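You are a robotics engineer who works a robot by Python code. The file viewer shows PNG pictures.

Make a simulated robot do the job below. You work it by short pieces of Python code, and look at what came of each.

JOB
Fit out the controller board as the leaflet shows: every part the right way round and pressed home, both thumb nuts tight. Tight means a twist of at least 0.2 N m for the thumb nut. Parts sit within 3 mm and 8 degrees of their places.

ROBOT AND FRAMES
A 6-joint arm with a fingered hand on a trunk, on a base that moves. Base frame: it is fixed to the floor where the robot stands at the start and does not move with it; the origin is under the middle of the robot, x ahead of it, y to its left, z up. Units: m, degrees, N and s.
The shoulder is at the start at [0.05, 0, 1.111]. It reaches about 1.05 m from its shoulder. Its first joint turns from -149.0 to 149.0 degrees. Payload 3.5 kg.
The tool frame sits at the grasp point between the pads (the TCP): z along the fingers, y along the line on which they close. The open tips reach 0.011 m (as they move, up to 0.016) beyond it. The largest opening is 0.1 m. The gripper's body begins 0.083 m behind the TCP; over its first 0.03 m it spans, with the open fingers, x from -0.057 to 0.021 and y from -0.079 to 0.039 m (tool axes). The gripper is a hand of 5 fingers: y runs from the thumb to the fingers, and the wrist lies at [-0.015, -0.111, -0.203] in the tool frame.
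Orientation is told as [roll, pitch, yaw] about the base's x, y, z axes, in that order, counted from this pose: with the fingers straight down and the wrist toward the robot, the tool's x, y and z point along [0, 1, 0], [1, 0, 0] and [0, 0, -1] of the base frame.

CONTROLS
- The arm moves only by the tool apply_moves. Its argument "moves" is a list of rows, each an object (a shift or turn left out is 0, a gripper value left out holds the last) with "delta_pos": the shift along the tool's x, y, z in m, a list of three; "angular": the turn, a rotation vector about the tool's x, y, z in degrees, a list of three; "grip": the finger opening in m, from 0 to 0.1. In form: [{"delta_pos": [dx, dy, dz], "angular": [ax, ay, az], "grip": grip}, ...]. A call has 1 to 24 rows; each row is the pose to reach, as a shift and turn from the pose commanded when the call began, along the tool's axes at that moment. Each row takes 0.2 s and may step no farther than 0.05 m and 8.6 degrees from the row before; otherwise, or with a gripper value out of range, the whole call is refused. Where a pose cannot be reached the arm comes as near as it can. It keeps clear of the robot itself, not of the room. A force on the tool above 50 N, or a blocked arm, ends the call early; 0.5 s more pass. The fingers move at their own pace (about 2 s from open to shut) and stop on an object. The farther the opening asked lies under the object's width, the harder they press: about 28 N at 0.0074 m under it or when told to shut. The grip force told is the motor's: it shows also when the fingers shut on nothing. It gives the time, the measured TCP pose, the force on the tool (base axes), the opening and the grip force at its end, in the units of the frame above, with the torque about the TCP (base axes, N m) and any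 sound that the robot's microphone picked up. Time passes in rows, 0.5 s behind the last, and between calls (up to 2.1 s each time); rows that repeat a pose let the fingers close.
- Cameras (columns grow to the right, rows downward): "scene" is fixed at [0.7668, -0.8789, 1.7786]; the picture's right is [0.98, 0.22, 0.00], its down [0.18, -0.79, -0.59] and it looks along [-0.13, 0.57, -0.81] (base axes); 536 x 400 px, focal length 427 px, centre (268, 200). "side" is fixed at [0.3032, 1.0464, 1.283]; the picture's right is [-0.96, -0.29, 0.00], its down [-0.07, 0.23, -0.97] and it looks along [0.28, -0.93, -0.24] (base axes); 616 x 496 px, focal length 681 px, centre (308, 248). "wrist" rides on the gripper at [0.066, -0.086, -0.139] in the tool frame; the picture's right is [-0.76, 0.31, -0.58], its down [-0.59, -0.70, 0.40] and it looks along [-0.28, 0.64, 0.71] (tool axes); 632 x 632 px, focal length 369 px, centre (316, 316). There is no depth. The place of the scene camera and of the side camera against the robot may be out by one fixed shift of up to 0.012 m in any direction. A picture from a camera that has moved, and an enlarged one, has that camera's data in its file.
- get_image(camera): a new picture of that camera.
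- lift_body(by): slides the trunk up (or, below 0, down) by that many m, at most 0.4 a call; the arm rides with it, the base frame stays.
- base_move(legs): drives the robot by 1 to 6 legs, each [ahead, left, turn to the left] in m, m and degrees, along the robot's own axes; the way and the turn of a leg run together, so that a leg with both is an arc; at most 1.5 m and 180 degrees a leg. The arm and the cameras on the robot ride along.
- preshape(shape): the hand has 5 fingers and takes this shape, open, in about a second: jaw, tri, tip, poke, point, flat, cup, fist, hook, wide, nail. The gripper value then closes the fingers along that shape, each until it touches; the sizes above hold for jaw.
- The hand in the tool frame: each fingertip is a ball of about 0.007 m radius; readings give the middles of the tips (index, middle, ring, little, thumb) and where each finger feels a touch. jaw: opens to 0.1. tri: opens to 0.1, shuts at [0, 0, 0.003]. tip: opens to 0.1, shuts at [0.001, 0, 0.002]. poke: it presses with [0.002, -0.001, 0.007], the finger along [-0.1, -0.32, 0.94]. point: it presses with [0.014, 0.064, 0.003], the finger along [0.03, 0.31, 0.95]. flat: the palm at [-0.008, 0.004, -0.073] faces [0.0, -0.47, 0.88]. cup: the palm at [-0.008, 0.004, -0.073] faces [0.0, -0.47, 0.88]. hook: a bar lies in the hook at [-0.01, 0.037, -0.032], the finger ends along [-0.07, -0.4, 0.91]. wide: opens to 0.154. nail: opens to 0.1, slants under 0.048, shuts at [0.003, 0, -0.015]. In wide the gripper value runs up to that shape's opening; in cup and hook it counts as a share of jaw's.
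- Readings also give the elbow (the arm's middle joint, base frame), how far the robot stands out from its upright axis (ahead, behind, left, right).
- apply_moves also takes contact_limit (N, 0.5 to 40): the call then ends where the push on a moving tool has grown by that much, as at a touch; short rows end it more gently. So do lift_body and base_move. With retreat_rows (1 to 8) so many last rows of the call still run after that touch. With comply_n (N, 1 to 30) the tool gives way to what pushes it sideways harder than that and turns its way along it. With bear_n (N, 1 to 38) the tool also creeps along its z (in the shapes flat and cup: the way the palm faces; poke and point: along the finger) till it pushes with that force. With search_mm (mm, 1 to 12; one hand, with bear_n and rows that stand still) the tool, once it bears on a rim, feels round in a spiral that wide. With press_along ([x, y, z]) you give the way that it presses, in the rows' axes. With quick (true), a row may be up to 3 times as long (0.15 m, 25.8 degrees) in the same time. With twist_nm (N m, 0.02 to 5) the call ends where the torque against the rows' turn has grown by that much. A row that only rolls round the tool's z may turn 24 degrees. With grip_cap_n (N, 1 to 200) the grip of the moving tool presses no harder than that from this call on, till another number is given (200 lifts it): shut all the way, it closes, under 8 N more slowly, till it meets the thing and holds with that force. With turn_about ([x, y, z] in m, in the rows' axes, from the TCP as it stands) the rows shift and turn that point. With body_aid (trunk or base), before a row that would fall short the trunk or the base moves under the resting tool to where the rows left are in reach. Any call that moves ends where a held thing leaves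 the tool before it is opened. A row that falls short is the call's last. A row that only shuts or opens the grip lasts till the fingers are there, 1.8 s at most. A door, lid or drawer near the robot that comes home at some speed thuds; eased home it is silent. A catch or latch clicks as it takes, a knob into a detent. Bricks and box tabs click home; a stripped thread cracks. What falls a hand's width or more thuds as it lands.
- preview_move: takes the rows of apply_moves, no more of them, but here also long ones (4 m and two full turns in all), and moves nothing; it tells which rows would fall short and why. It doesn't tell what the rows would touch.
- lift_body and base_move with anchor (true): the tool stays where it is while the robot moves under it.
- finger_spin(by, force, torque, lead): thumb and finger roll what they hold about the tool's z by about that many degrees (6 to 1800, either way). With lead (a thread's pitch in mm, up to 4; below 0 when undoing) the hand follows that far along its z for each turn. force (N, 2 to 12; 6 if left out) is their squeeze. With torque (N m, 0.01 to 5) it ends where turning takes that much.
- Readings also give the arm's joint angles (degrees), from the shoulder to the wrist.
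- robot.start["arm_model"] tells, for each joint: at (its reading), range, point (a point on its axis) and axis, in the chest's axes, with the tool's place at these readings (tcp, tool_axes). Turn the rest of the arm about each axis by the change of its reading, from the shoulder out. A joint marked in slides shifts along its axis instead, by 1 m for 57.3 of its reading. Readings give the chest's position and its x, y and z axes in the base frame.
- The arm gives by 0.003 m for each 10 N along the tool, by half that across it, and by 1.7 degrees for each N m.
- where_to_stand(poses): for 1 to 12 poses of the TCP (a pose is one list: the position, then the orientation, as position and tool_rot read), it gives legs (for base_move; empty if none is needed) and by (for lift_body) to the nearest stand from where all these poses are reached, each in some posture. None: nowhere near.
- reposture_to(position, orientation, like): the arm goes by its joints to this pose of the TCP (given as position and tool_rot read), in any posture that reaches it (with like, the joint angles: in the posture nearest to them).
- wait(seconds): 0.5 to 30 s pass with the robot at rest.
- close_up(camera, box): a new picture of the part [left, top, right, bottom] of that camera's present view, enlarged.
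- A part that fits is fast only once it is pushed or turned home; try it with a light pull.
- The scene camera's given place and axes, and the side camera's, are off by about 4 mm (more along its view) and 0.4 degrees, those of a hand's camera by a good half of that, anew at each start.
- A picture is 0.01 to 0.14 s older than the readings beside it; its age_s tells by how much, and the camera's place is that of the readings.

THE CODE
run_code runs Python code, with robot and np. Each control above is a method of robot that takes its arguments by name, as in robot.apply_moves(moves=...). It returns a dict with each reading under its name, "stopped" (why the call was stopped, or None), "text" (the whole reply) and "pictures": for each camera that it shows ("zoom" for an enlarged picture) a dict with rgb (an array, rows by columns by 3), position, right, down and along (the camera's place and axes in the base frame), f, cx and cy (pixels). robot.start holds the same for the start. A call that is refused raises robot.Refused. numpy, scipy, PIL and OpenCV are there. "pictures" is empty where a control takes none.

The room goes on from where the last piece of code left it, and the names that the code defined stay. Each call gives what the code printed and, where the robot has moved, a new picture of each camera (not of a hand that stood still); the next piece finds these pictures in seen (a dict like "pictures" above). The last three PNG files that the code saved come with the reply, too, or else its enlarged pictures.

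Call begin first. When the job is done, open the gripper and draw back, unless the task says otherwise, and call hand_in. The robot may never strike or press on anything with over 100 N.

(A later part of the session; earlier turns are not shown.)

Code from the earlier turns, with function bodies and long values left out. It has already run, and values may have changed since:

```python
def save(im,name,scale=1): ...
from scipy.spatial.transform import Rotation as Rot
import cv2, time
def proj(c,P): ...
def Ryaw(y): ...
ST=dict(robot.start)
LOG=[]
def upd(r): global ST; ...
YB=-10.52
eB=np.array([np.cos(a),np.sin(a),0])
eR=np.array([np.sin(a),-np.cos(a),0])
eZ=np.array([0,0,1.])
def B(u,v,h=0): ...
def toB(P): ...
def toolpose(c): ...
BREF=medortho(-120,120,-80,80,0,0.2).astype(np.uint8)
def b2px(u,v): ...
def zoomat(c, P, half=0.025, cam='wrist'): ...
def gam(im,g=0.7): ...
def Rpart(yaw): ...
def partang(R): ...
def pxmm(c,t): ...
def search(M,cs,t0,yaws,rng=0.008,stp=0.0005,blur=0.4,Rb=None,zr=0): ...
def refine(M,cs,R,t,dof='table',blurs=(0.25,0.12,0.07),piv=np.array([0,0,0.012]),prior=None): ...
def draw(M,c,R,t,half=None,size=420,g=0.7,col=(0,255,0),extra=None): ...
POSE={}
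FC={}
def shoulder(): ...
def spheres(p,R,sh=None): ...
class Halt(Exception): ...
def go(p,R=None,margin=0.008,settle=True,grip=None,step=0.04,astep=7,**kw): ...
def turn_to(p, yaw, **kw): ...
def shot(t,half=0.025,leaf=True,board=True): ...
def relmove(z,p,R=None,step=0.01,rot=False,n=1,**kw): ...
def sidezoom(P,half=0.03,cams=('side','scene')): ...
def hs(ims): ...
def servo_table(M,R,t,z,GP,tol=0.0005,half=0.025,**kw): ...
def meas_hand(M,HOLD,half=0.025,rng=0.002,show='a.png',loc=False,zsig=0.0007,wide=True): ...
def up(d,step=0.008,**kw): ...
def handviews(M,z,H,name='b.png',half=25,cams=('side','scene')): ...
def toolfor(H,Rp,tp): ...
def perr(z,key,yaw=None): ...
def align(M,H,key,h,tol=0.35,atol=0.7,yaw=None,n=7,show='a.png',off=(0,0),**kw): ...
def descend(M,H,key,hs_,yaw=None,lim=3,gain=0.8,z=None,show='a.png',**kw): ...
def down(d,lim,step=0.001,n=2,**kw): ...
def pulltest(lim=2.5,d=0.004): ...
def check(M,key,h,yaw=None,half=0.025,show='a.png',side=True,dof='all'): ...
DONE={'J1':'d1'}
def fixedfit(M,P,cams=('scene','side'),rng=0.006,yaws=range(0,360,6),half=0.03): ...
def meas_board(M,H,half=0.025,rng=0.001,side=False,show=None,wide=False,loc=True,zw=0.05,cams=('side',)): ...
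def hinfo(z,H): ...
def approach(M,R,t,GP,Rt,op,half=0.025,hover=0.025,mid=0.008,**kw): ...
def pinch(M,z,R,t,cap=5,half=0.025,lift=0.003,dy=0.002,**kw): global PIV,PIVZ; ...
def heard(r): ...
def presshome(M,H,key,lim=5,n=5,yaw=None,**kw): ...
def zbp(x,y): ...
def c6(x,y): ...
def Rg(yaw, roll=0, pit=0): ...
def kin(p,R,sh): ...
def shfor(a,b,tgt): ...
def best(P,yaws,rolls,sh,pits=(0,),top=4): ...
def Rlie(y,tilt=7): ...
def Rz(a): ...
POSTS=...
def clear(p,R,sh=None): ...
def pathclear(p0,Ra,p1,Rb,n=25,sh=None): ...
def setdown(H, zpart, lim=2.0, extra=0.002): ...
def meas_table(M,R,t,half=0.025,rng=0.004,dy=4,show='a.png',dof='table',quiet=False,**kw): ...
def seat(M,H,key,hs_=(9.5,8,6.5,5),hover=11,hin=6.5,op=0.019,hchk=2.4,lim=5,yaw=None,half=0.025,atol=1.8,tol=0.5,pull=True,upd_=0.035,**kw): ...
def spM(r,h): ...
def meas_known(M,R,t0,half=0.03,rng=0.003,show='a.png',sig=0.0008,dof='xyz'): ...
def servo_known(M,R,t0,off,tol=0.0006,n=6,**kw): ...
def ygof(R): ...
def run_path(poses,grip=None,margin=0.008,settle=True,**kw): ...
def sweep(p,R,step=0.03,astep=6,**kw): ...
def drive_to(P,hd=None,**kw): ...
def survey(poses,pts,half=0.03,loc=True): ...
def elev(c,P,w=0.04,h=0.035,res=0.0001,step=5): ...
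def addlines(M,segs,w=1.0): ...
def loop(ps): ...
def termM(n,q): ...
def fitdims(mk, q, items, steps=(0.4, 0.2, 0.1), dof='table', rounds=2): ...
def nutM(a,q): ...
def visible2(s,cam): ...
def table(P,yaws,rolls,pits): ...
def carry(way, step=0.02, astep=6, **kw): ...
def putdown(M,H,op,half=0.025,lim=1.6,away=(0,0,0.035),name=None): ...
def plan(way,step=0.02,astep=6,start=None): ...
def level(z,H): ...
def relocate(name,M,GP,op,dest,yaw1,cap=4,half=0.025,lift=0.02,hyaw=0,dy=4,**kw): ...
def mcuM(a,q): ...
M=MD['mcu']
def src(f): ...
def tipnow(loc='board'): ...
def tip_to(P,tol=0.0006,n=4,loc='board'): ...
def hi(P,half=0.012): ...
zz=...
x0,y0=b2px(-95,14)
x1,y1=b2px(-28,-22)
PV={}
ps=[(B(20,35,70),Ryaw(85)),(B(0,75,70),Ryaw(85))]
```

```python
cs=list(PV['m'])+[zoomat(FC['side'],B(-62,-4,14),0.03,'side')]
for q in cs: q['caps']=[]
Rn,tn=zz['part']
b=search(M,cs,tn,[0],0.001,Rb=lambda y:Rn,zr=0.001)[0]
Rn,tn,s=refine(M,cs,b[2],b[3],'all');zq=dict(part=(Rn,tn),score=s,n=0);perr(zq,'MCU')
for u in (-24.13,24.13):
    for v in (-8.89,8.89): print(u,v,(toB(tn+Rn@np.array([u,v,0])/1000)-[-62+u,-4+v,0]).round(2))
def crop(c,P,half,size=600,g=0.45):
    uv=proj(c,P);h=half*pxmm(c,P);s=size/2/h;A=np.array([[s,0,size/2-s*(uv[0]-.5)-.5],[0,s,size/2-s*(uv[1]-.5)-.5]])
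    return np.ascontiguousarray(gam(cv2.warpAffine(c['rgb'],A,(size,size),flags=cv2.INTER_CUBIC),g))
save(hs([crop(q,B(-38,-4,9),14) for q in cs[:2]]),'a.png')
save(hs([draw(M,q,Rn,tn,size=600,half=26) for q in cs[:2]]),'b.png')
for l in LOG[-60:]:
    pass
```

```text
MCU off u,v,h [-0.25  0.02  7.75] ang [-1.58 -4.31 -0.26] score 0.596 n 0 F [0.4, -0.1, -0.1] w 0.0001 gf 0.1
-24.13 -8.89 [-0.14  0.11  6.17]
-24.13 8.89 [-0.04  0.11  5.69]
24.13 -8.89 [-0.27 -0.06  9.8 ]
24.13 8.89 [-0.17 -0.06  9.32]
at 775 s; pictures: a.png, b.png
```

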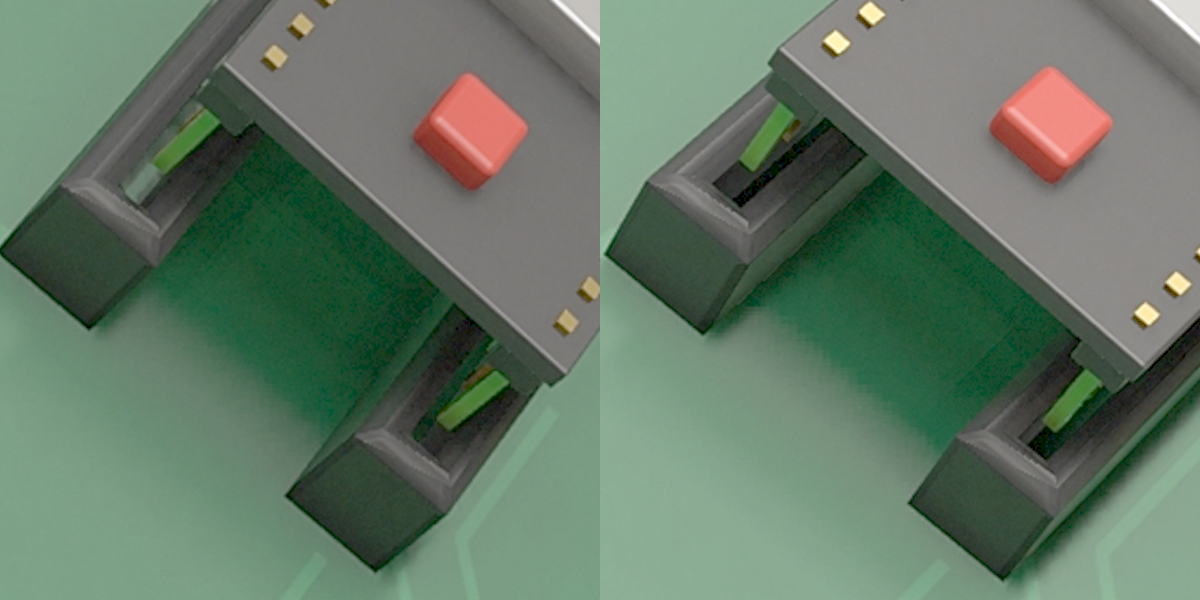

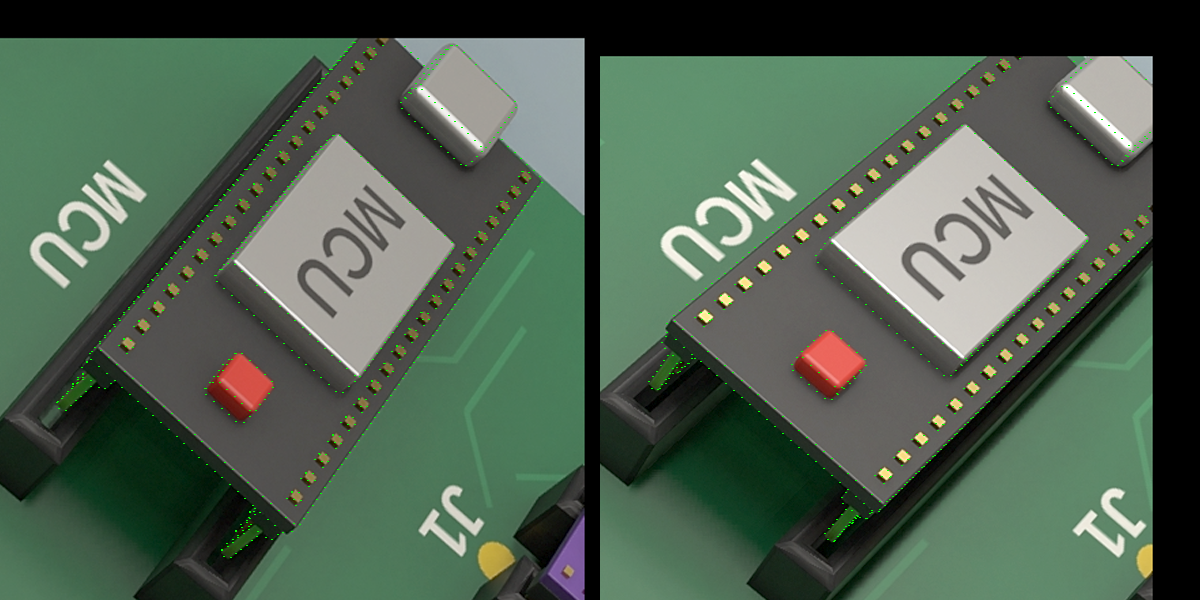

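```python
sweep(B(-50,-8,70),Ryaw(-10.5))
go(B(-50,-8.6,40),Ryaw(-10.5))
c,tp=tip_to(B(-52.5,-4,23.5))
def presssteps(M,key,top,fmax,n=6,d=0.0012,half=0.036,h0=8):
    for i in range(n):
        r=down(d,max(7,fmax+2),step=d/2,n=3);c,tp=tipnow();print('  tip',toB(tp).round(2),[x for x in ST.get('touch',[]) if x])
        zz=check(M,key,min(h0,max(2.4,toB(tp)[2]-top+0.3)),half=half,show='a.png')
        if r['stopped'] or heard(r) or r.get('mean force',r['wrist_force'])[2]>fmax: break
    return zz
zz=presssteps(M,'MCU',12.9,5.5)
```

```text
tip [-52.    -3.67  23.99] n 10
down [0.7129, 0.0086, 0.9114] F [0.0, 0.1, 0.05] None []
  tip [-52.1   -4.36  21.73] []
MCU off u,v,h [-0.23  0.02  7.68] ang [-1.59 -4.07 -0.15] score 0.45 n 10 F [-0.3, -0.2, 0.3] w 0.0001 gf 0.1
down [0.713, 0.0086, 0.9114] F [0.17, 0.04, -0.22] None []
  tip [-52.11  -4.33  21.77] []
MCU off u,v,h [-0.11  0.13  7.5 ] ang [-1.55 -4.42 -0.34] score 0.456 n 10 F [-0.1, -0.1, 0.0] w 0.0001 gf 0.0
down [0.7134, 0.0087, 0.9098] F [0.4, 0.32, 0.33] None []
  tip [-52.09  -3.75  20.92] []
MCU off u,v,h [-0.21  0.04  7.73] ang [-1.49 -4.27 -0.14] score 0.453 n 10 F [-0.2, -0.8, 0.0] w 0.0001 gf 0.0
down [0.7146, 0.0089, 0.9093] F [0.29, 0.18, 0.02] None []
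  tip [-51.62  -3.39  19.32] []
MCU off u,v,h [-1.6   0.33  7.95] ang [-0.29  9.71 -0.71] score 0.32 n 10 F [0.9, 2.0, 0.7] w 0.0001 gf 0.1
down [0.7139, 0.008, 0.9069] F [0.24, -0.78, 2.54] None []
  tip [-50.94  -5.23  18.46] [[0.0057, 0.0046, 0.0078]]
MCU off u,v,h [-1.56  0.35  8.01] ang [-0.17  9.96 -0.7 ] score 0.322 n 10 F [0.8, -1.6, 1.7] w 0.0001 gf 0.1
down [0.714, 0.008, 0.9066] F [-0.08, -2.21, 4.18] None []
  tip [-50.99  -5.08  18.14] [[0.0053, 0.0039, 0.0074]]
MCU off u,v,h [-0.4  -0.05  7.67] ang [-1.65 11.26 -0.03] score 0.414 n 10 F [-0.5, -2.0, 4.9] w 0.0001 gf 0.1
at 788 s; pictures: scene, wrist, side, a.png
```

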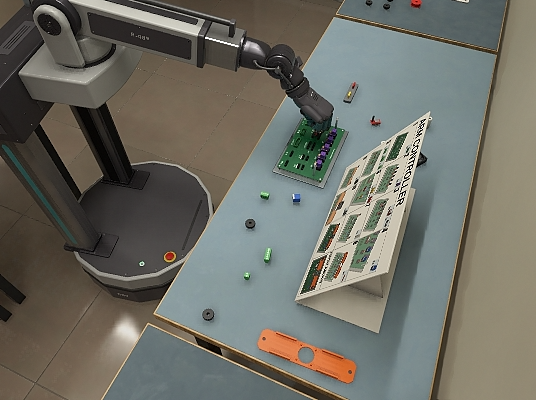

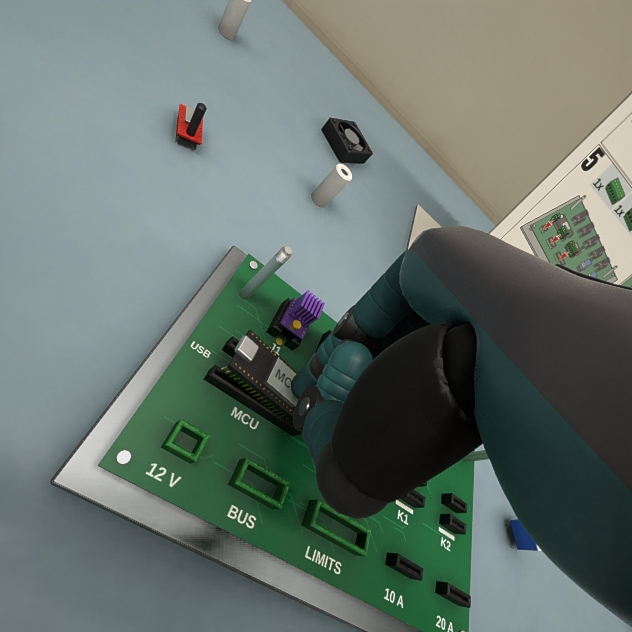

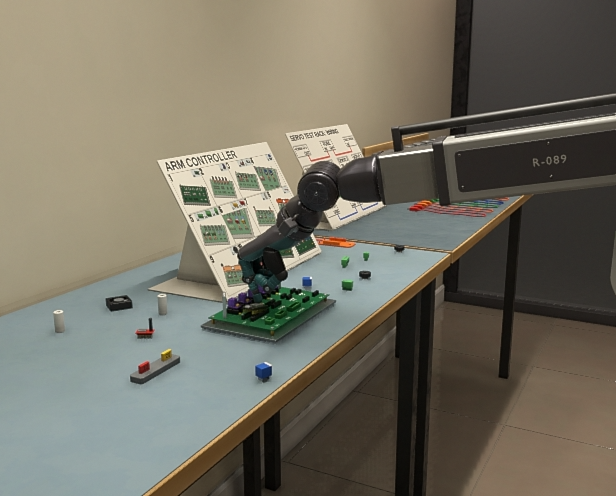

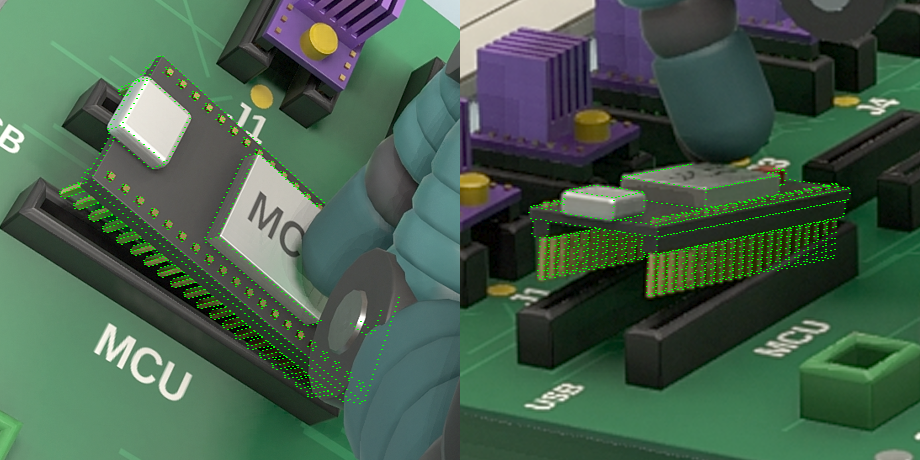

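```python
def track(M,key,Rn,tn,half=0.036,show='a.png',piv=np.array([0,0,0.0]),rots=(-12,-9,-6,-3,0,3,6,9,12),ax=1,zr=0.001):
    z=shot(tn,half,leaf=False);q=zoomat(FC['side'],tn+[0,0,0.012],0.03,'side');q['caps']=z['caps'];cs=[z,q];bs=[]
    for a in rots:
        R_=Rn@Rot.from_rotvec(np.eye(3)[ax]*a,degrees=True).as_matrix();bs.append(search(M,cs,tn+Rn@piv-R_@piv,[0],0.001,Rb=lambda y:R_,zr=zr)[0])
    bs.sort(key=lambda b:-b[0])
    Rn,tn,s=max([refine(M,cs,b[2],b[3],'all') for b in bs[:2]],key=lambda q:q[2]);z['part']=(Rn,tn);z['score']=s;perr(z,key)
    if show: save(hs([draw(M,q,Rn,tn,size=460,half=half*900) for q in cs]),show)
    return z
up(0.016,0.004)
zz=track(M,'MCU',*zz['part'])
Rn,tn=zz['part'];print(toB(tn+Rn@[-0.023,0,0.0133]))
```

```text
MCU off u,v,h [-0.45 -0.07  7.7 ] ang [-1.57 11.4  -0.03] score 0.433 n 9 F [-0.8, -0.5, 0.1] w 0.0001 gf 0.0
[-82.2741  -3.6255  25.2795]
at 789 s; pictures: scene, wrist, side, a.png
```

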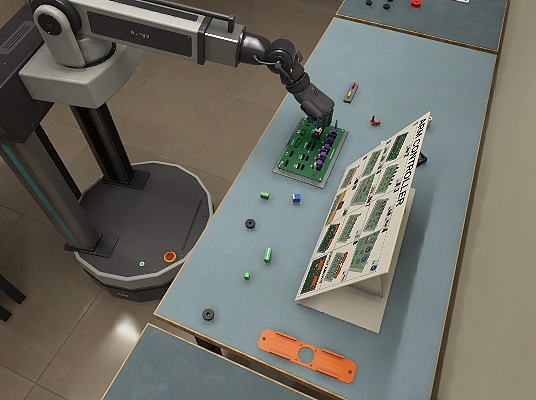

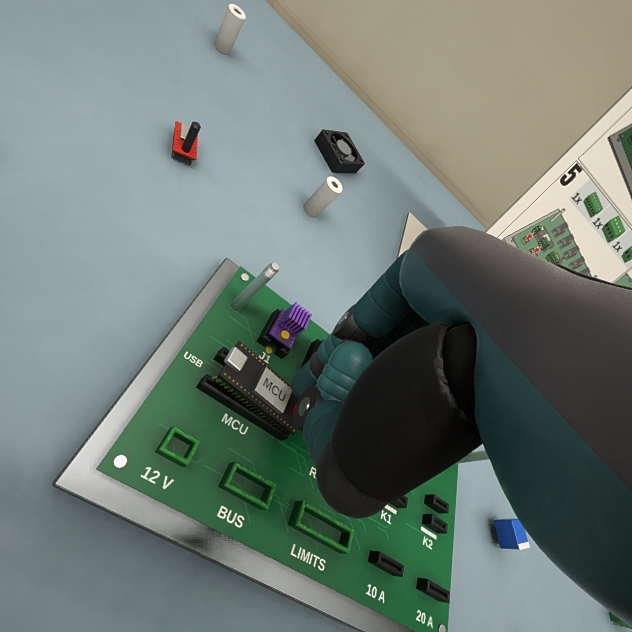

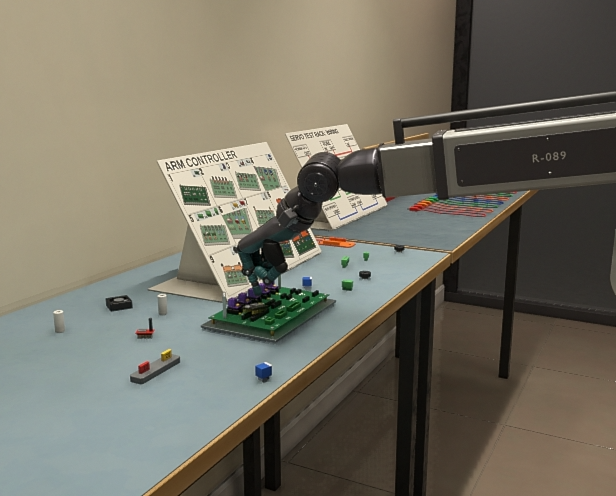

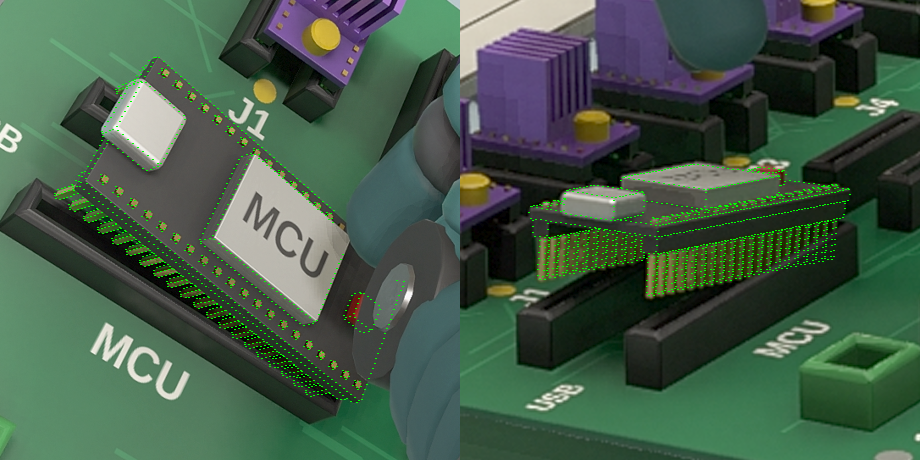

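```python
c,tp=tip_to(B(-81,-4,33),n=2,tol=0.001)
c,tp=tip_to(B(-81,-4,26.5))
for i in range(8):
    p,Rt=toolpose(c);b=toB(tp);an=Rot.from_matrix(Rpart(YB).T@zz['part'][0]).as_rotvec(degrees=True)
    ut=-82.5-2.0*(1-an[1]/11.4)
    r=relmove(c,p+(eR*(ut+1-b[0])*0.6+eB*(-4-b[1])*0.6-eZ*1.0)/1000,contact_limit=5,n=2)
    c,tp=tipnow();print('  tip',toB(tp).round(2),r.get('mean force'),[x for x in ST.get('touch',[]) if x],heard(r))
    zz=track(M,'MCU',*zz['part'],rots=(-6,-4,-2,0))
    an=Rot.from_matrix(Rpart(YB).T@zz['part'][0]).as_rotvec(degrees=True)
    if r['stopped'] or an[1]<1.5 or r['mean force'][2]>4: break
```

```text
tip [-81.25  -4.14  33.15] n 10
tip [-80.75  -3.81  26.92] n 10
  tip [-81.43  -3.97  25.87] [-0.3, 0.3, -0.17] [] 
MCU off u,v,h [-0.5  -0.03  7.65] ang [-1.78 11.35  0.11] score 0.269 n 10 F [0.0, -0.4, -0.3] w 0.0001 gf 0.1
  tip [-81.99  -4.66  24.97] [-0.18, 0.41, -0.61] [] 
MCU off u,v,h [-0.53 -0.05  7.68] ang [-1.74 11.27  0.12] score 0.256 n 10 F [0.3, 0.1, 0.0] w 0.0001 gf 0.0
  tip [-81.6   -4.99  24.12] [0.08, -0.17, 0.16] [] 
MCU off u,v,h [-0.41  0.04  7.72] ang [-1.62  9.27  0.19] score 0.266 n 10 F [-0.5, 0.1, 0.0] w 0.0001 gf 0.0
  tip [-81.68  -3.69  23.3 ] [-0.06, -0.17, 0.11] [] 
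MCU off u,v,h [-0.52 -0.03  7.75] ang [-1.64  7.58  0.24] score 0.272 n 9 F [-0.5, 0.4, 0.2] w 0.0001 gf 0.1
  tip [-82.03  -3.46  21.84] [-0.21, -0.05, -0.07] [] 
MCU off u,v,h [-0.5  -0.02  7.82] ang [-1.59  3.83  0.26] score 0.283 n 9 F [-0.1, 0.2, -0.6] w 0.0001 gf 0.0
  tip [-82.58  -4.25  20.97] [0.3, -0.04, 0.21] [] 
MCU off u,v,h [-0.45 -0.03  7.78] ang [-1.49 -0.79  0.1 ] score 0.285 n 9 F [-0.6, 0.2, -0.5] w 0.0001 gf 0.2
at 798 s; pictures: scene, wrist, side, a.png
```

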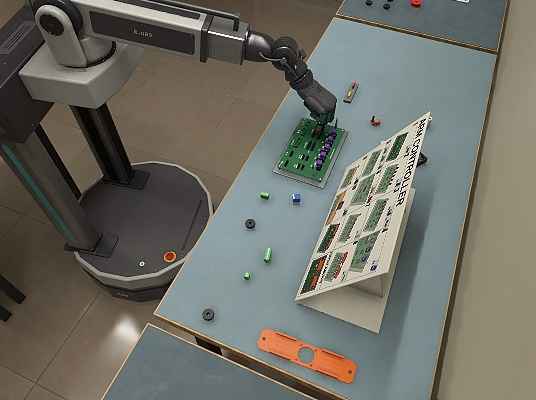

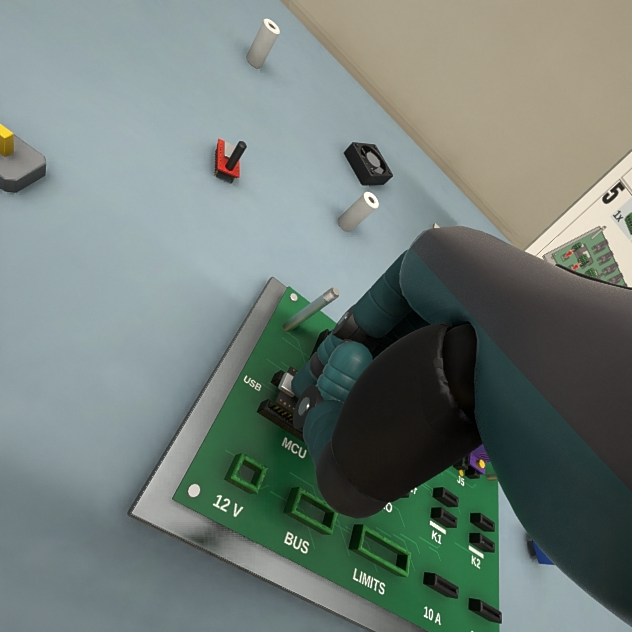

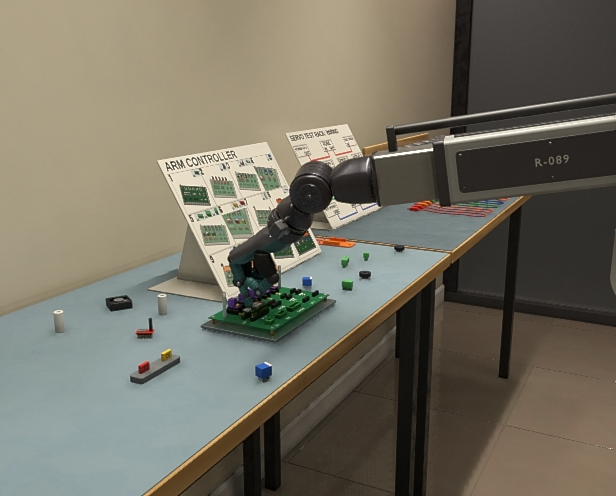

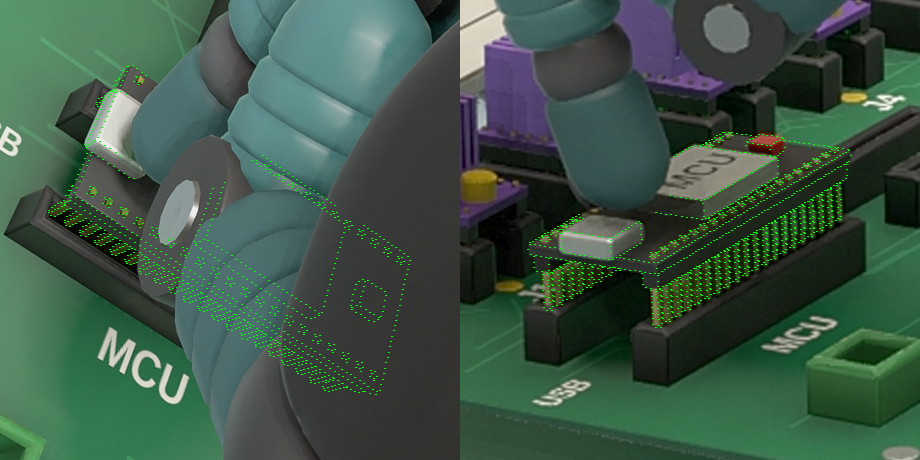

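```python
up(0.005,0.003)
c,tp=tip_to(B(-59.3,-4,24))
def pressloop(M,key,zz,uv,fmax,n=12,d=1.2,half=0.036,rots=(-4,-2,0,2,4)):
    c,tp=tipnow()
    for i in range(n):
        p,Rt=toolpose(c);b=toB(tp);F=ST.get('mean force',ST['wrist_force'])[2]
        g=0.6 if F<1 else 0
        r=relmove(c,p+(eR*(uv[0]-b[0])*g+eB*(uv[1]-b[1])*g-eZ*d)/1000,contact_limit=8,n=2)
        c,tp=tipnow();print('  tip',toB(tp).round(2),r.get('mean force'),[x for x in ST.get('touch',[]) if x],heard(r))
        zz=track(M,key,*zz['part'],rots=rots,half=half,zr=0.002)
        an=Rot.from_matrix(Rpart(YB).T@zz['part'][0]).as_rotvec(degrees=True)
        if r['stopped'] or heard(r) or abs(an).max()>6 or r['mean force'][2]>fmax: break
    return zz
zz=pressloop(M,'MCU',zz,(-59.3,-4),13)
```

```text
tip [-59.49  -3.78  24.09] n 10
  tip [-59.86  -3.7   24.13] [0.46, 0.09, 0.08] [] 
MCU off u,v,h [-0.22  0.17  7.43] ang [-1.09 -0.75 -0.1 ] score 0.429 n 10 F [-1.1, 0.0, 0.0] w 0.0001 gf 0.0
  tip [-59.42  -4.02  22.26] [0.19, 0.57, -0.22] [] 
MCU off u,v,h [-0.21  0.16  7.44] ang [-1.13 -0.84 -0.2 ] score 0.424 n 10 F [-0.2, -0.4, 0.0] w 0.0001 gf 0.0
  tip [-59.06  -3.68  20.78] [-0.02, -0.31, -0.01] [] 
MCU off u,v,h [-0.22  0.18  7.44] ang [-1.21 -0.83 -0.13] score 0.42 n 10 F [1.1, -1.0, 0.1] w 0.0001 gf 0.0
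  tip [-59.12  -3.37  20.1 ] [-0.03, -0.44, 0.71] [] 
MCU off u,v,h [-0.33  0.12  7.54] ang [-1.14 -0.34  0.01] score 0.417 n 10 F [0.0, 0.2, 0.1] w 0.0001 gf 0.1
  tip [-58.81  -3.89  19.83] [0.52, -0.48, 3.58] [[0.0051, 0.0048, 0.0073]] 
MCU off u,v,h [-0.3   0.13  7.47] ang [-0.78  2.68 -0.1 ] score 0.42 n 10 F [1.6, 0.5, 4.8] w 0.0001 gf 0.1
  tip [-59.46  -4.04  19.54] [1.83, -0.88, 6.27] [[0.0051, 0.0041, 0.0086]] 
MCU off u,v,h [-0.31  0.11  7.31] ang [ 0.69 -0.09 -0.16] score 0.399 n 10 F [2.2, 0.0, 7.2] w 0.0001 gf 0.1
  tip [-59.46  -4.06  19.28] [2.16, -1.58, 8.39] [[0.0054, 0.0047, 0.0071]] 
MCU off u,v,h [-0.32  0.15  7.04] ang [0.61 0.33 0.05] score 0.394 n 10 F [1.7, -2.6, 8.6] w 0.0001 gf 0.0
  tip [-59.19  -4.04  18.81] [2.09, -2.16, 10.07] [[0.0054, 0.005, 0.0078]] 
MCU off u,v,h [-0.36  0.07  6.75] ang [1.41 1.28 0.14] score 0.371 n 10 F [1.9, -1.5, 9.9] w 0.0001 gf 0.1
  tip [-59.55  -4.7   18.12] [1.43, -2.89, 10.43] [[0.0051, 0.0038, 0.0077]] 
MCU off u,v,h [-0.4   0.11  6.42] ang [0.93 1.8  0.35] score 0.361 n 10 F [1.3, -3.2, 9.1] w 0.0001 gf 0.2
  tip [-59.32  -4.76  17.62] [2.44, -2.62, 12.61] [[0.0053, 0.0046, 0.0077]] 
MCU off u,v,h [-0.47  0.14  5.97] ang [0.9  3.12 0.31] score 0.345 n 10 F [1.4, -2.9, 12.8] w 0.0001 gf 0.0
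  tip [-58.87  -4.53  16.91] [1.52, -3.02, 15.78] [[0.0048, 0.0041, 0.0076]] 
MCU off u,v,h [-0.51  0.12  5.28] ang [0.02 4.72 0.16] score 0.333 n 10 F [1.7, -3.1, 15.2] w 0.0001 gf 0.1
at 811 s; pictures: scene, wrist, side, a.png
```

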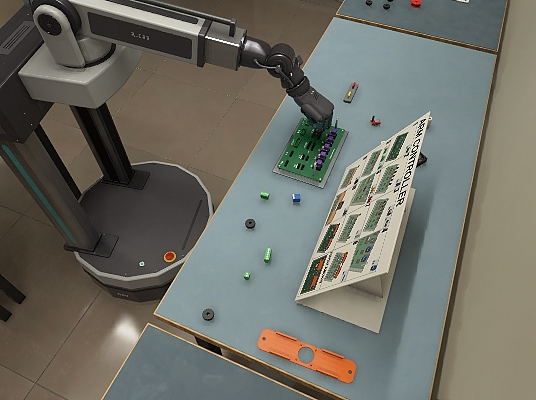

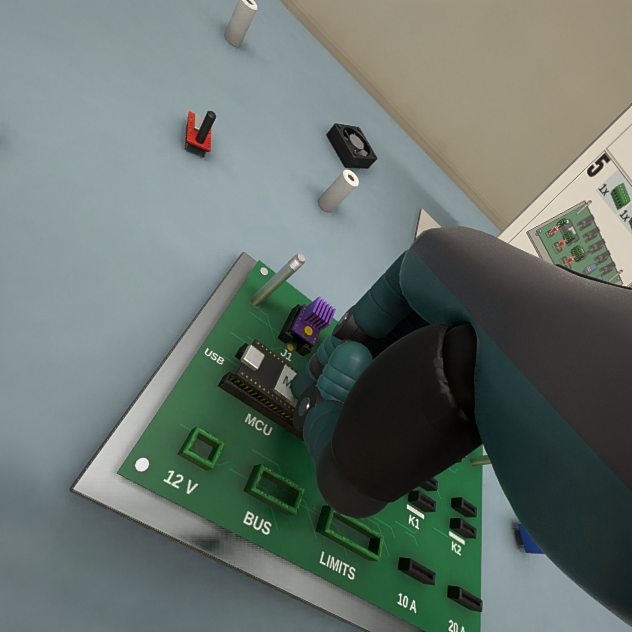

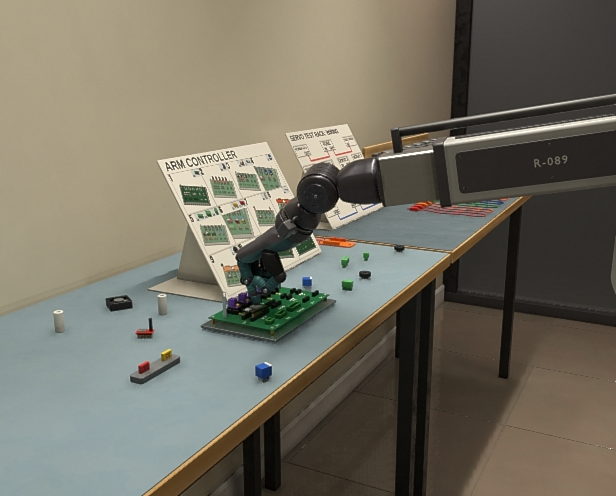

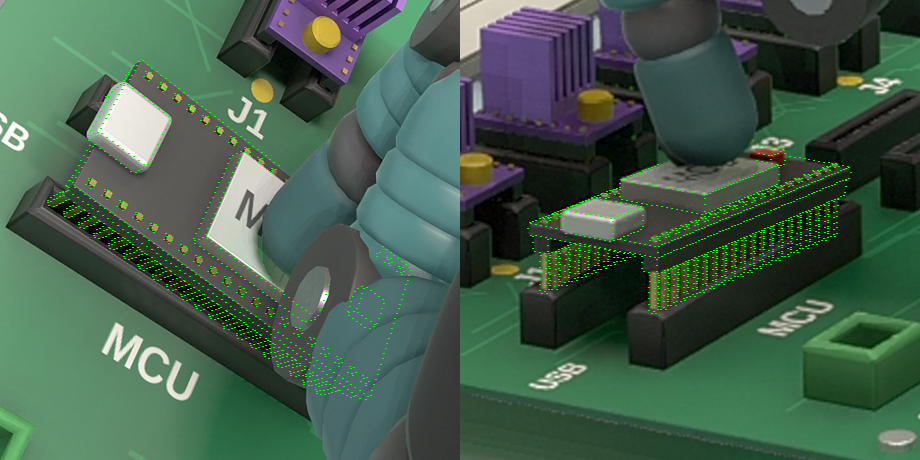

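```python
r=up(0.008,0.002);print(r['wrist_force'])
zz=track(M,'MCU',*zz['part'],rots=(-2,0,2),zr=0.002)
c,tp=tip_to(B(-60.5,-4,toB(zz['part'][1])[2]+12.9+1.5))
zz=pressloop(M,'MCU',zz,(-60.5,-4),24,n=14,d=1.5)
```

```text
[-0.5, -0.3, -0.6]
MCU off u,v,h [-0.57  0.07  5.28] ang [-0.12  5.12  0.23] score 0.333 n 10 F [-0.5, -0.3, -0.6] w 0.0001 gf 0.1
tip [-60.   -4.5  19.7] n 10
  tip [-59.55  -4.11  18.03] [0.08, 0.22, 0.49] [] 
MCU off u,v,h [-0.56  0.03  5.21] ang [-0.43  5.19  0.28] score 0.325 n 10 F [-0.4, 0.2, -0.2] w 0.0001 gf 0.1
  tip [-59.93  -3.74  17.69] [0.05, -1.17, 3.98] [[0.0048, 0.0054, 0.008]] 
MCU off u,v,h [-0.5   0.16  5.24] ang [-0.01  4.9   0.27] score 0.328 n 10 F [-0.1, -0.9, 2.9] w 0.0001 gf 0.0
  tip [-60.24  -3.55  16.23] [0.06, -2.6, 5.91] [[0.0051, 0.0051, 0.0079]] 
MCU off u,v,h [-0.51  0.12  5.25] ang [-0.07  4.77  0.14] score 0.323 n 10 F [1.6, -2.0, 6.8] w 0.0001 gf 0.1
  tip [-60.26  -3.2   16.08] [0.4, -4.8, 11.15] [[0.0048, 0.0041, 0.0077]] 
MCU off u,v,h [-0.51  0.15  5.24] ang [-0.03  4.75  0.18] score 0.324 n 10 F [0.0, -4.5, 11.8] w 0.0001 gf 0.1
  tip [-60.18  -3.58  16.16] [0.7, -4.84, 14.18] [[0.0055, 0.0049, 0.0077]] 
MCU off u,v,h [-0.49  0.12  5.19] ang [-0.17  4.78  0.15] score 0.323 n 10 F [0.3, -4.3, 14.2] w 0.0001 gf 0.0
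  tip [-60.13  -3.36  15.72] [0.99, -4.89, 17.48] [[0.0055, 0.0053, 0.0083]] 
MCU off u,v,h [-0.67  0.04  4.78] ang [-0.94  6.09  0.14] score 0.316 n 10 F [1.1, -4.5, 18.5] w 0.0001 gf 0.0
at 820 s; pictures: scene, wrist, side, a.png
```

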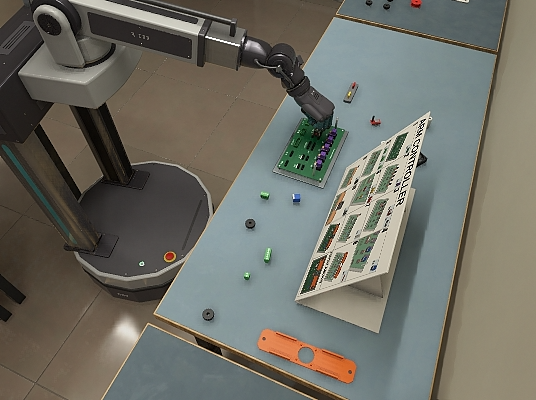

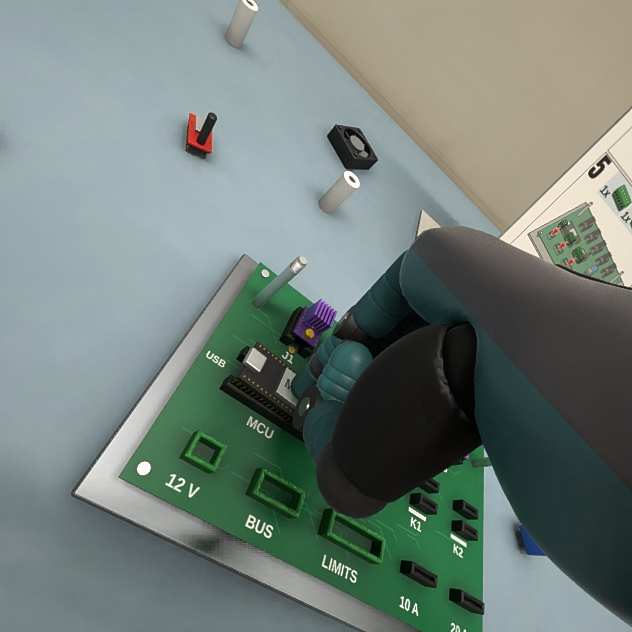

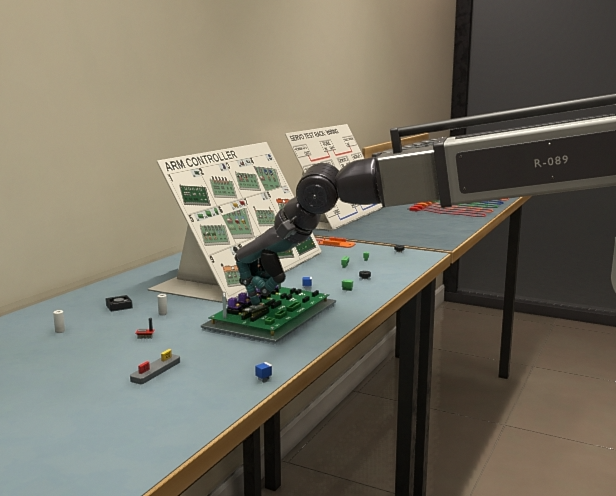

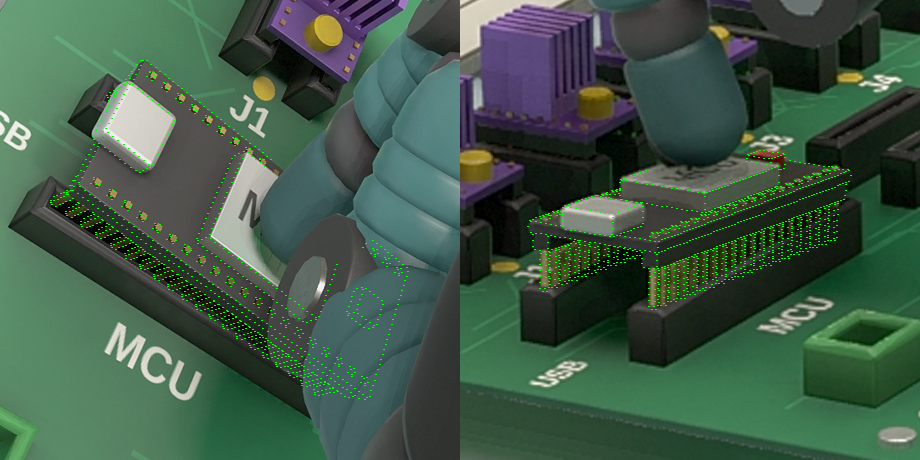

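```python
r=up(0.014,0.002);print(r['wrist_force'])
zz=track(M,'MCU',*zz['part'],rots=(-2,0,2),zr=0.001)
Rn,tn=zz['part'];top=toB(tn+Rn@[-0.023,0,0.0133]);print(top)
c,tp=tip_to(B(-81.5,-4,top[2]+2.5))
for i in range(9):
    p,Rt=toolpose(c);b=toB(tp);F=ST.get('mean force',ST['wrist_force'])[2]
    r=relmove(c,p+((eR*0.35 if F>1 else eR*(-81.5-b[0])*0.6+eB*(-4-b[1])*0.6)-eZ*1.2)/1000,contact_limit=8,n=2)
    c,tp=tipnow();print('  tip',toB(tp).round(2),r.get('mean force'),[x for x in ST.get('touch',[]) if x],heard(r))
    zz=track(M,'MCU',*zz['part'],rots=(-6,-4,-2,0),zr=0.002)
    an=Rot.from_matrix(Rpart(YB).T@zz['part'][0]).as_rotvec(degrees=True)
    if r['stopped'] or heard(r) or an[1]<1.0 or r['mean force'][2]>10: break
```

```text
[0.4, -0.1, -0.3]
MCU off u,v,h [-0.61  0.02  4.82] ang [-0.91  5.98  0.02] score 0.341 n 10 F [0.4, -0.1, -0.3] w 0.0001 gf 0.1
[-84.008   -3.7507  20.4449]
tip [-81.88  -4.17  22.74] n 10
  tip [-81.54  -3.37  22.08] [0.2, -0.24, 0.05] [] 
MCU off u,v,h [-0.54  0.26  4.98] ang [-0.11  5.82  0.3 ] score 0.241 n 9 F [0.7, 0.1, -0.2] w 0.0001 gf 0.1
  tip [-81.16  -3.73  21.16] [0.03, 0.24, -0.1] [] 
MCU off u,v,h [-0.77  0.04  4.96] ang [-0.86  6.02  0.33] score 0.229 n 9 F [0.8, -0.2, 0.3] w 0.0001 gf 0.1
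  tip [-82.1   -3.57  19.46] [-0.34, -0.44, 0.89] [[0.0043, 0.0053, 0.0084]] 
MCU off u,v,h [-0.82  0.21  4.96] ang [-1.08  5.96  0.84] score 0.217 n 9 F [-0.7, -0.3, 0.6] w 0.0001 gf 0.1
  tip [-82.77  -3.64  19.07] [0.73, -0.5, 3.78] [[0.0058, 0.0037, 0.008]] 
MCU off u,v,h [-0.77  0.11  4.92] ang [-1.14  5.97  0.52] score 0.218 n 9 F [1.2, -0.2, 2.1] w 0.0001 gf 0.0
  tip [-82.9   -9.76  19.56] [-0.42, -0.04, 0.66] [[0.0073, -0.0011, 0.0062]] 
MCU off u,v,h [-1.01  0.23  4.85] ang [-1.41  6.42  1.08] score 0.202 n 9 F [-4.3, 0.8, 0.5] w 0.0001 gf 0.1
  tip [-78.11   5.75  14.87] [-2.61, 0.88, 4.07] [[0.0027, 0.0041, 0.0069]] 
MCU off u,v,h [-0.46  0.12  5.12] ang [-2.73  3.84 -0.14] score 0.243 n 9 F [-0.5, -0.1, 0.6] w 0.0001 gf 0.1
  tip [-78.15   3.49  14.04] [2.89, -1.58, 2.37] [[0.0034, 0.004, 0.0053]] 
MCU off u,v,h [-0.4   0.11  5.19] ang [-2.54  3.5  -0.12] score 0.247 n 9 F [3.8, -1.7, 2.3] w 0.0001 gf 0.1
  tip [-78.98  -1.57  13.49] [2.9, -1.99, 2.63] [[0.0051, 0.0011, 0.0046]] 
MCU off u,v,h [-0.4  -0.06  5.24] ang [-2.93 -0.78  0.29] score 0.229 n 9 F [2.9, -1.3, 2.8] w 0.0001 gf 0.0
at 834 s; pictures: scene, wrist, side, a.png
```

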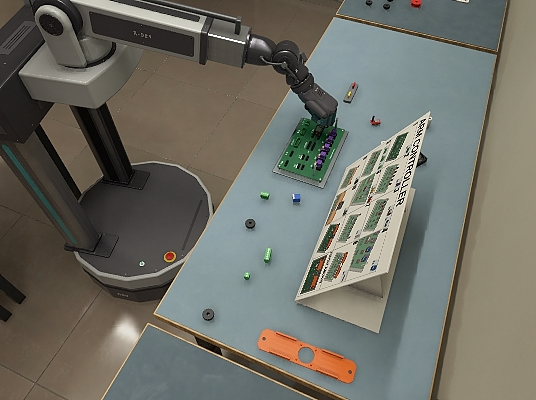

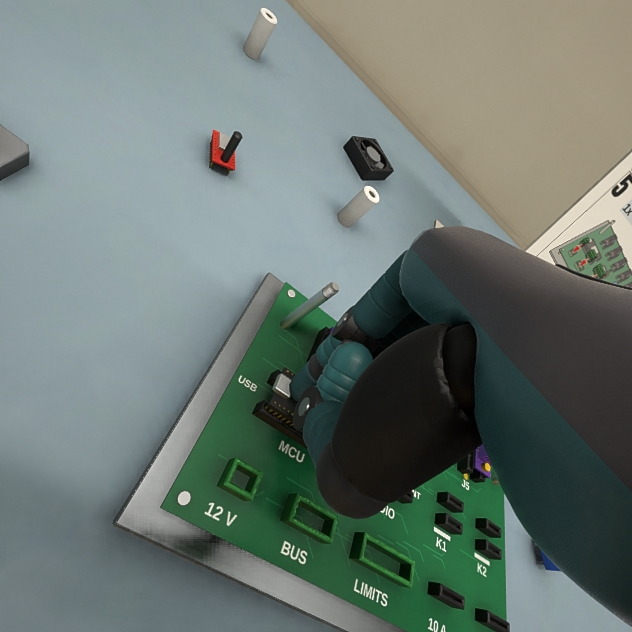

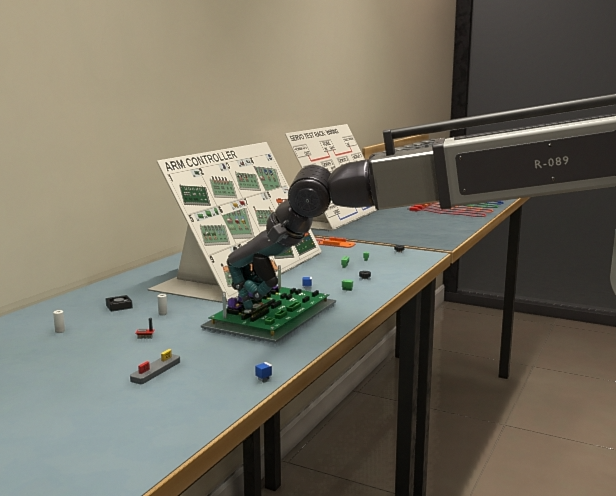

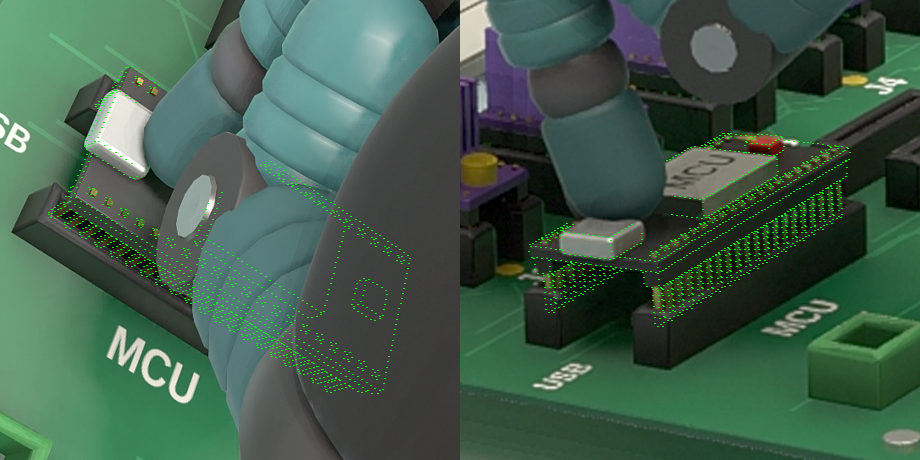

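```python
r=up(0.012,0.002);print(r['wrist_force'],r['fingertips'][0])
zz=track(M,'MCU',*zz['part'],rots=(-2,0,2),zr=0.001)
c,tp=tip_to(B(-59.8,-4,25),n=2,tol=0.001)
zz=track(M,'MCU',*zz['part'],rots=(-2,0,2),zr=0.001)
c,tp=tip_to(B(-59.8,-4,toB(zz['part'][1])[2]+12.9+1.5))
zz=pressloop(M,'MCU',zz,(-59.8,-4),22,n=14,d=1.5)
```

```text
[0.8, -0.2, -0.1] [0.0028, 0.0008, 0.0002]
MCU off u,v,h [-0.25  0.13  5.19] ang [-2.27  0.    0.46] score 0.272 n 9 F [0.8, -0.2, -0.1] w 0.0001 gf 0.0
tip [-60.02  -4.72  25.75] n 10
MCU off u,v,h [-0.36  0.05  4.85] ang [-2.94  0.82  0.48] score 0.364 n 10 F [0.1, -0.8, 0.4] w 0.0001 gf 0.0
tip [-59.99  -4.08  18.94] n 10
  tip [-59.77  -3.59  17.78] [0.17, 0.54, -0.2] [] 
MCU off u,v,h [-0.25  0.06  5.07] ang [-2.65  0.16  0.21] score 0.337 n 10 F [-0.4, -0.3, -0.2] w 0.0001 gf 0.0
  tip [-60.4   -2.75  16.97] [-0.12, -0.69, 0.69] [[0.005, 0.005, 0.0076]] 
MCU off u,v,h [-0.23  0.11  4.98] ang [-2.51  0.15  0.19] score 0.333 n 10 F [0.5, -0.7, 0.6] w 0.0001 gf 0.0
  tip [-60.24  -2.75  16.84] [0.92, 0.47, 4.31] [[0.004, 0.0051, 0.0083]] 
MCU off u,v,h [-0.22  0.09  5.05] ang [-2.44  0.14  0.15] score 0.335 n 10 F [0.3, 0.8, 4.5] w 0.0001 gf 0.1
  tip [-59.52  -3.19  16.8 ] [2.5, -0.13, 8.83] [[0.0048, 0.005, 0.0085]] 
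MCU off u,v,h [-0.21  0.14  4.91] ang [-2.4   3.53  0.16] score 0.342 n 10 F [2.1, -0.5, 9.7] w 0.0001 gf 0.1
  tip [-58.31  -4.21  15.65] [2.83, 0.14, 13.21] [[0.0063, 0.0046, 0.0077]] 
MCU off u,v,h [-0.23  0.09  4.7 ] ang [-3.48  4.31  0.01] score 0.33 n 10 F [2.8, 0.1, 13.0] w 0.0001 gf 0.1
  tip [-59.54  -2.63  15.44] [2.66, -0.95, 13.32] [[0.0052, 0.005, 0.0078]] 
MCU off u,v,h [-0.11  0.09  4.19] ang [-5.48  2.23 -0.06] score 0.339 n 10 F [2.7, -0.3, 14.0] w 0.0001 gf 0.0
  tip [-59.38  -4.52  14.13] [2.42, 0.13, 12.71] [[0.005, 0.0052, 0.0074]] heard: snap
MCU off u,v,h [ 0.06 -0.13  2.39] ang [-1.93 -0.27 -0.29] score 0.252 n 10 F [2.1, -0.1, 12.0] w 0.0001 gf 0.1
at 843 s; pictures: scene, wrist, side, a.png
```

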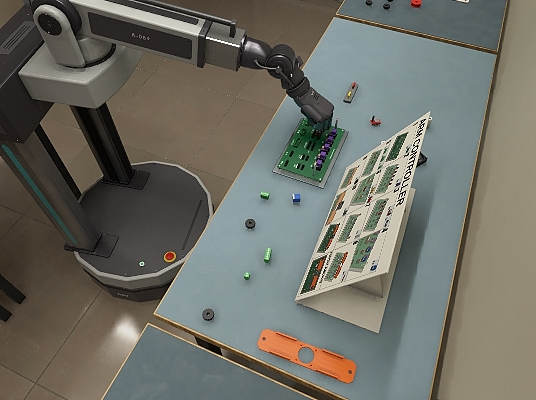

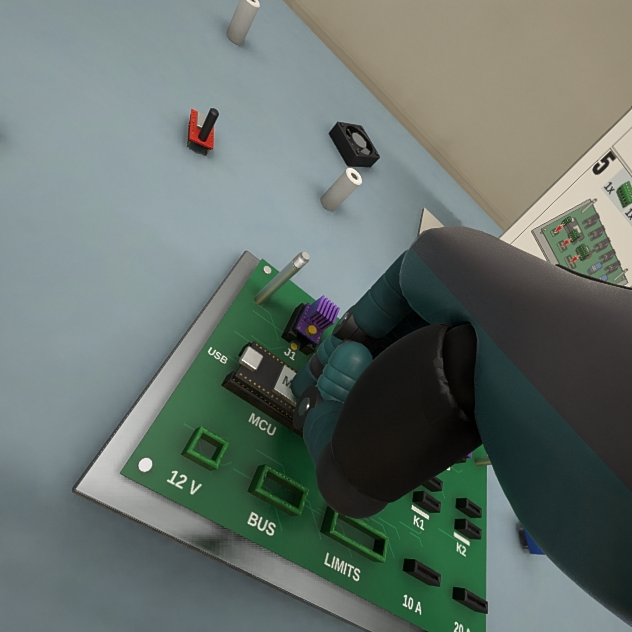

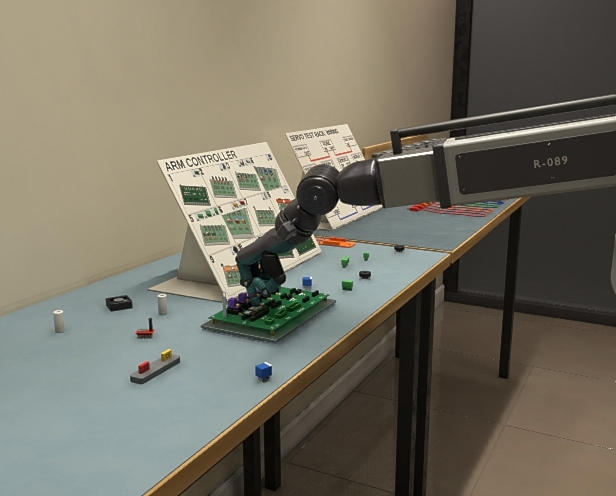

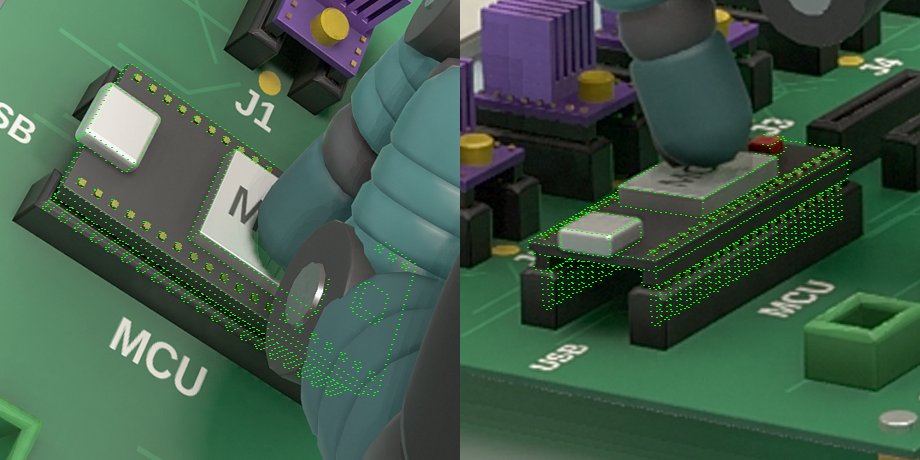

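```python
r=up(0.008,0.002);up(0.04)
go(B(-25,-10,62),Ryaw(-10.5))
zz=check(M,'MCU',2.4,half=0.036,show='a.png')
DONE['MCU']=zz['part'] if isinstance(DONE,dict) else None
print(DONE.keys(), POSTS.keys())
r=upd(robot.preshape(shape='tip'));print(r['fingertips'],r['width'])
print({k:(np.round(v[1],4),partang(v[0])[2].round(1)) for k,v in POSE.items()})
```

```text
MCU off u,v,h [-0.03  0.01  1.88] ang [-1.76  0.07 -0.14] score 0.365 n 12 F [0.4, -0.1, 0.2] w 0.0001 gf 0.1
dict_keys(['J1', 'J5', 'J4', 'J2', 'J3', 'MCU']) dict_keys(['S1', 'S2', 'sp2', 'radio', 'fan', 'sp1'])
[[0.0007, 0.0541, -0.0001], [-0.0095, -0.0122, -0.0315], [-0.0242, -0.0172, -0.041], [-0.034, -0.0156, -0.048], [0.0001, -0.0549, 0.003]] 0.0976
{'d1': (array([ 0.6089, -0.2189,  0.8616]), np.float64(-149.7)), 'd2': (array([1.001 , 0.2399, 0.8709]), np.float64(-1.4)), 'd3': (array([ 0.5705, -0.3485,  0.862 ]), np.float64(71.1)), 'd4': (array([ 1.0551, -0.1547,  0.862 ]), np.float64(-170.8)), 'd5': (array([ 0.6721, -0.3118,  0.862 ]), np.float64(96.0)), 'sp1': (array([1.029, 0.138, 0.862]), np.float64(0.0)), 't6': (array([ 0.6631, -0.4004,  0.862 ]), np.float64(0.9)), 't2': (array([ 0.628 , -0.4633,  0.862 ]), np.float64(-0.4)), 'n2': (array([ 0.5989, -0.3227,  0.862 ]), np.float64(25.0)), 't4': (array([ 0.6175, -0.229 ,  0.862 ]), np.float64(85.5)), 'mcu': (array([ 0.5294, -0.4703,  0.862 ]), np.float64(-41.6))}
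at 848 s; pictures: scene, wrist, side, a.png
```

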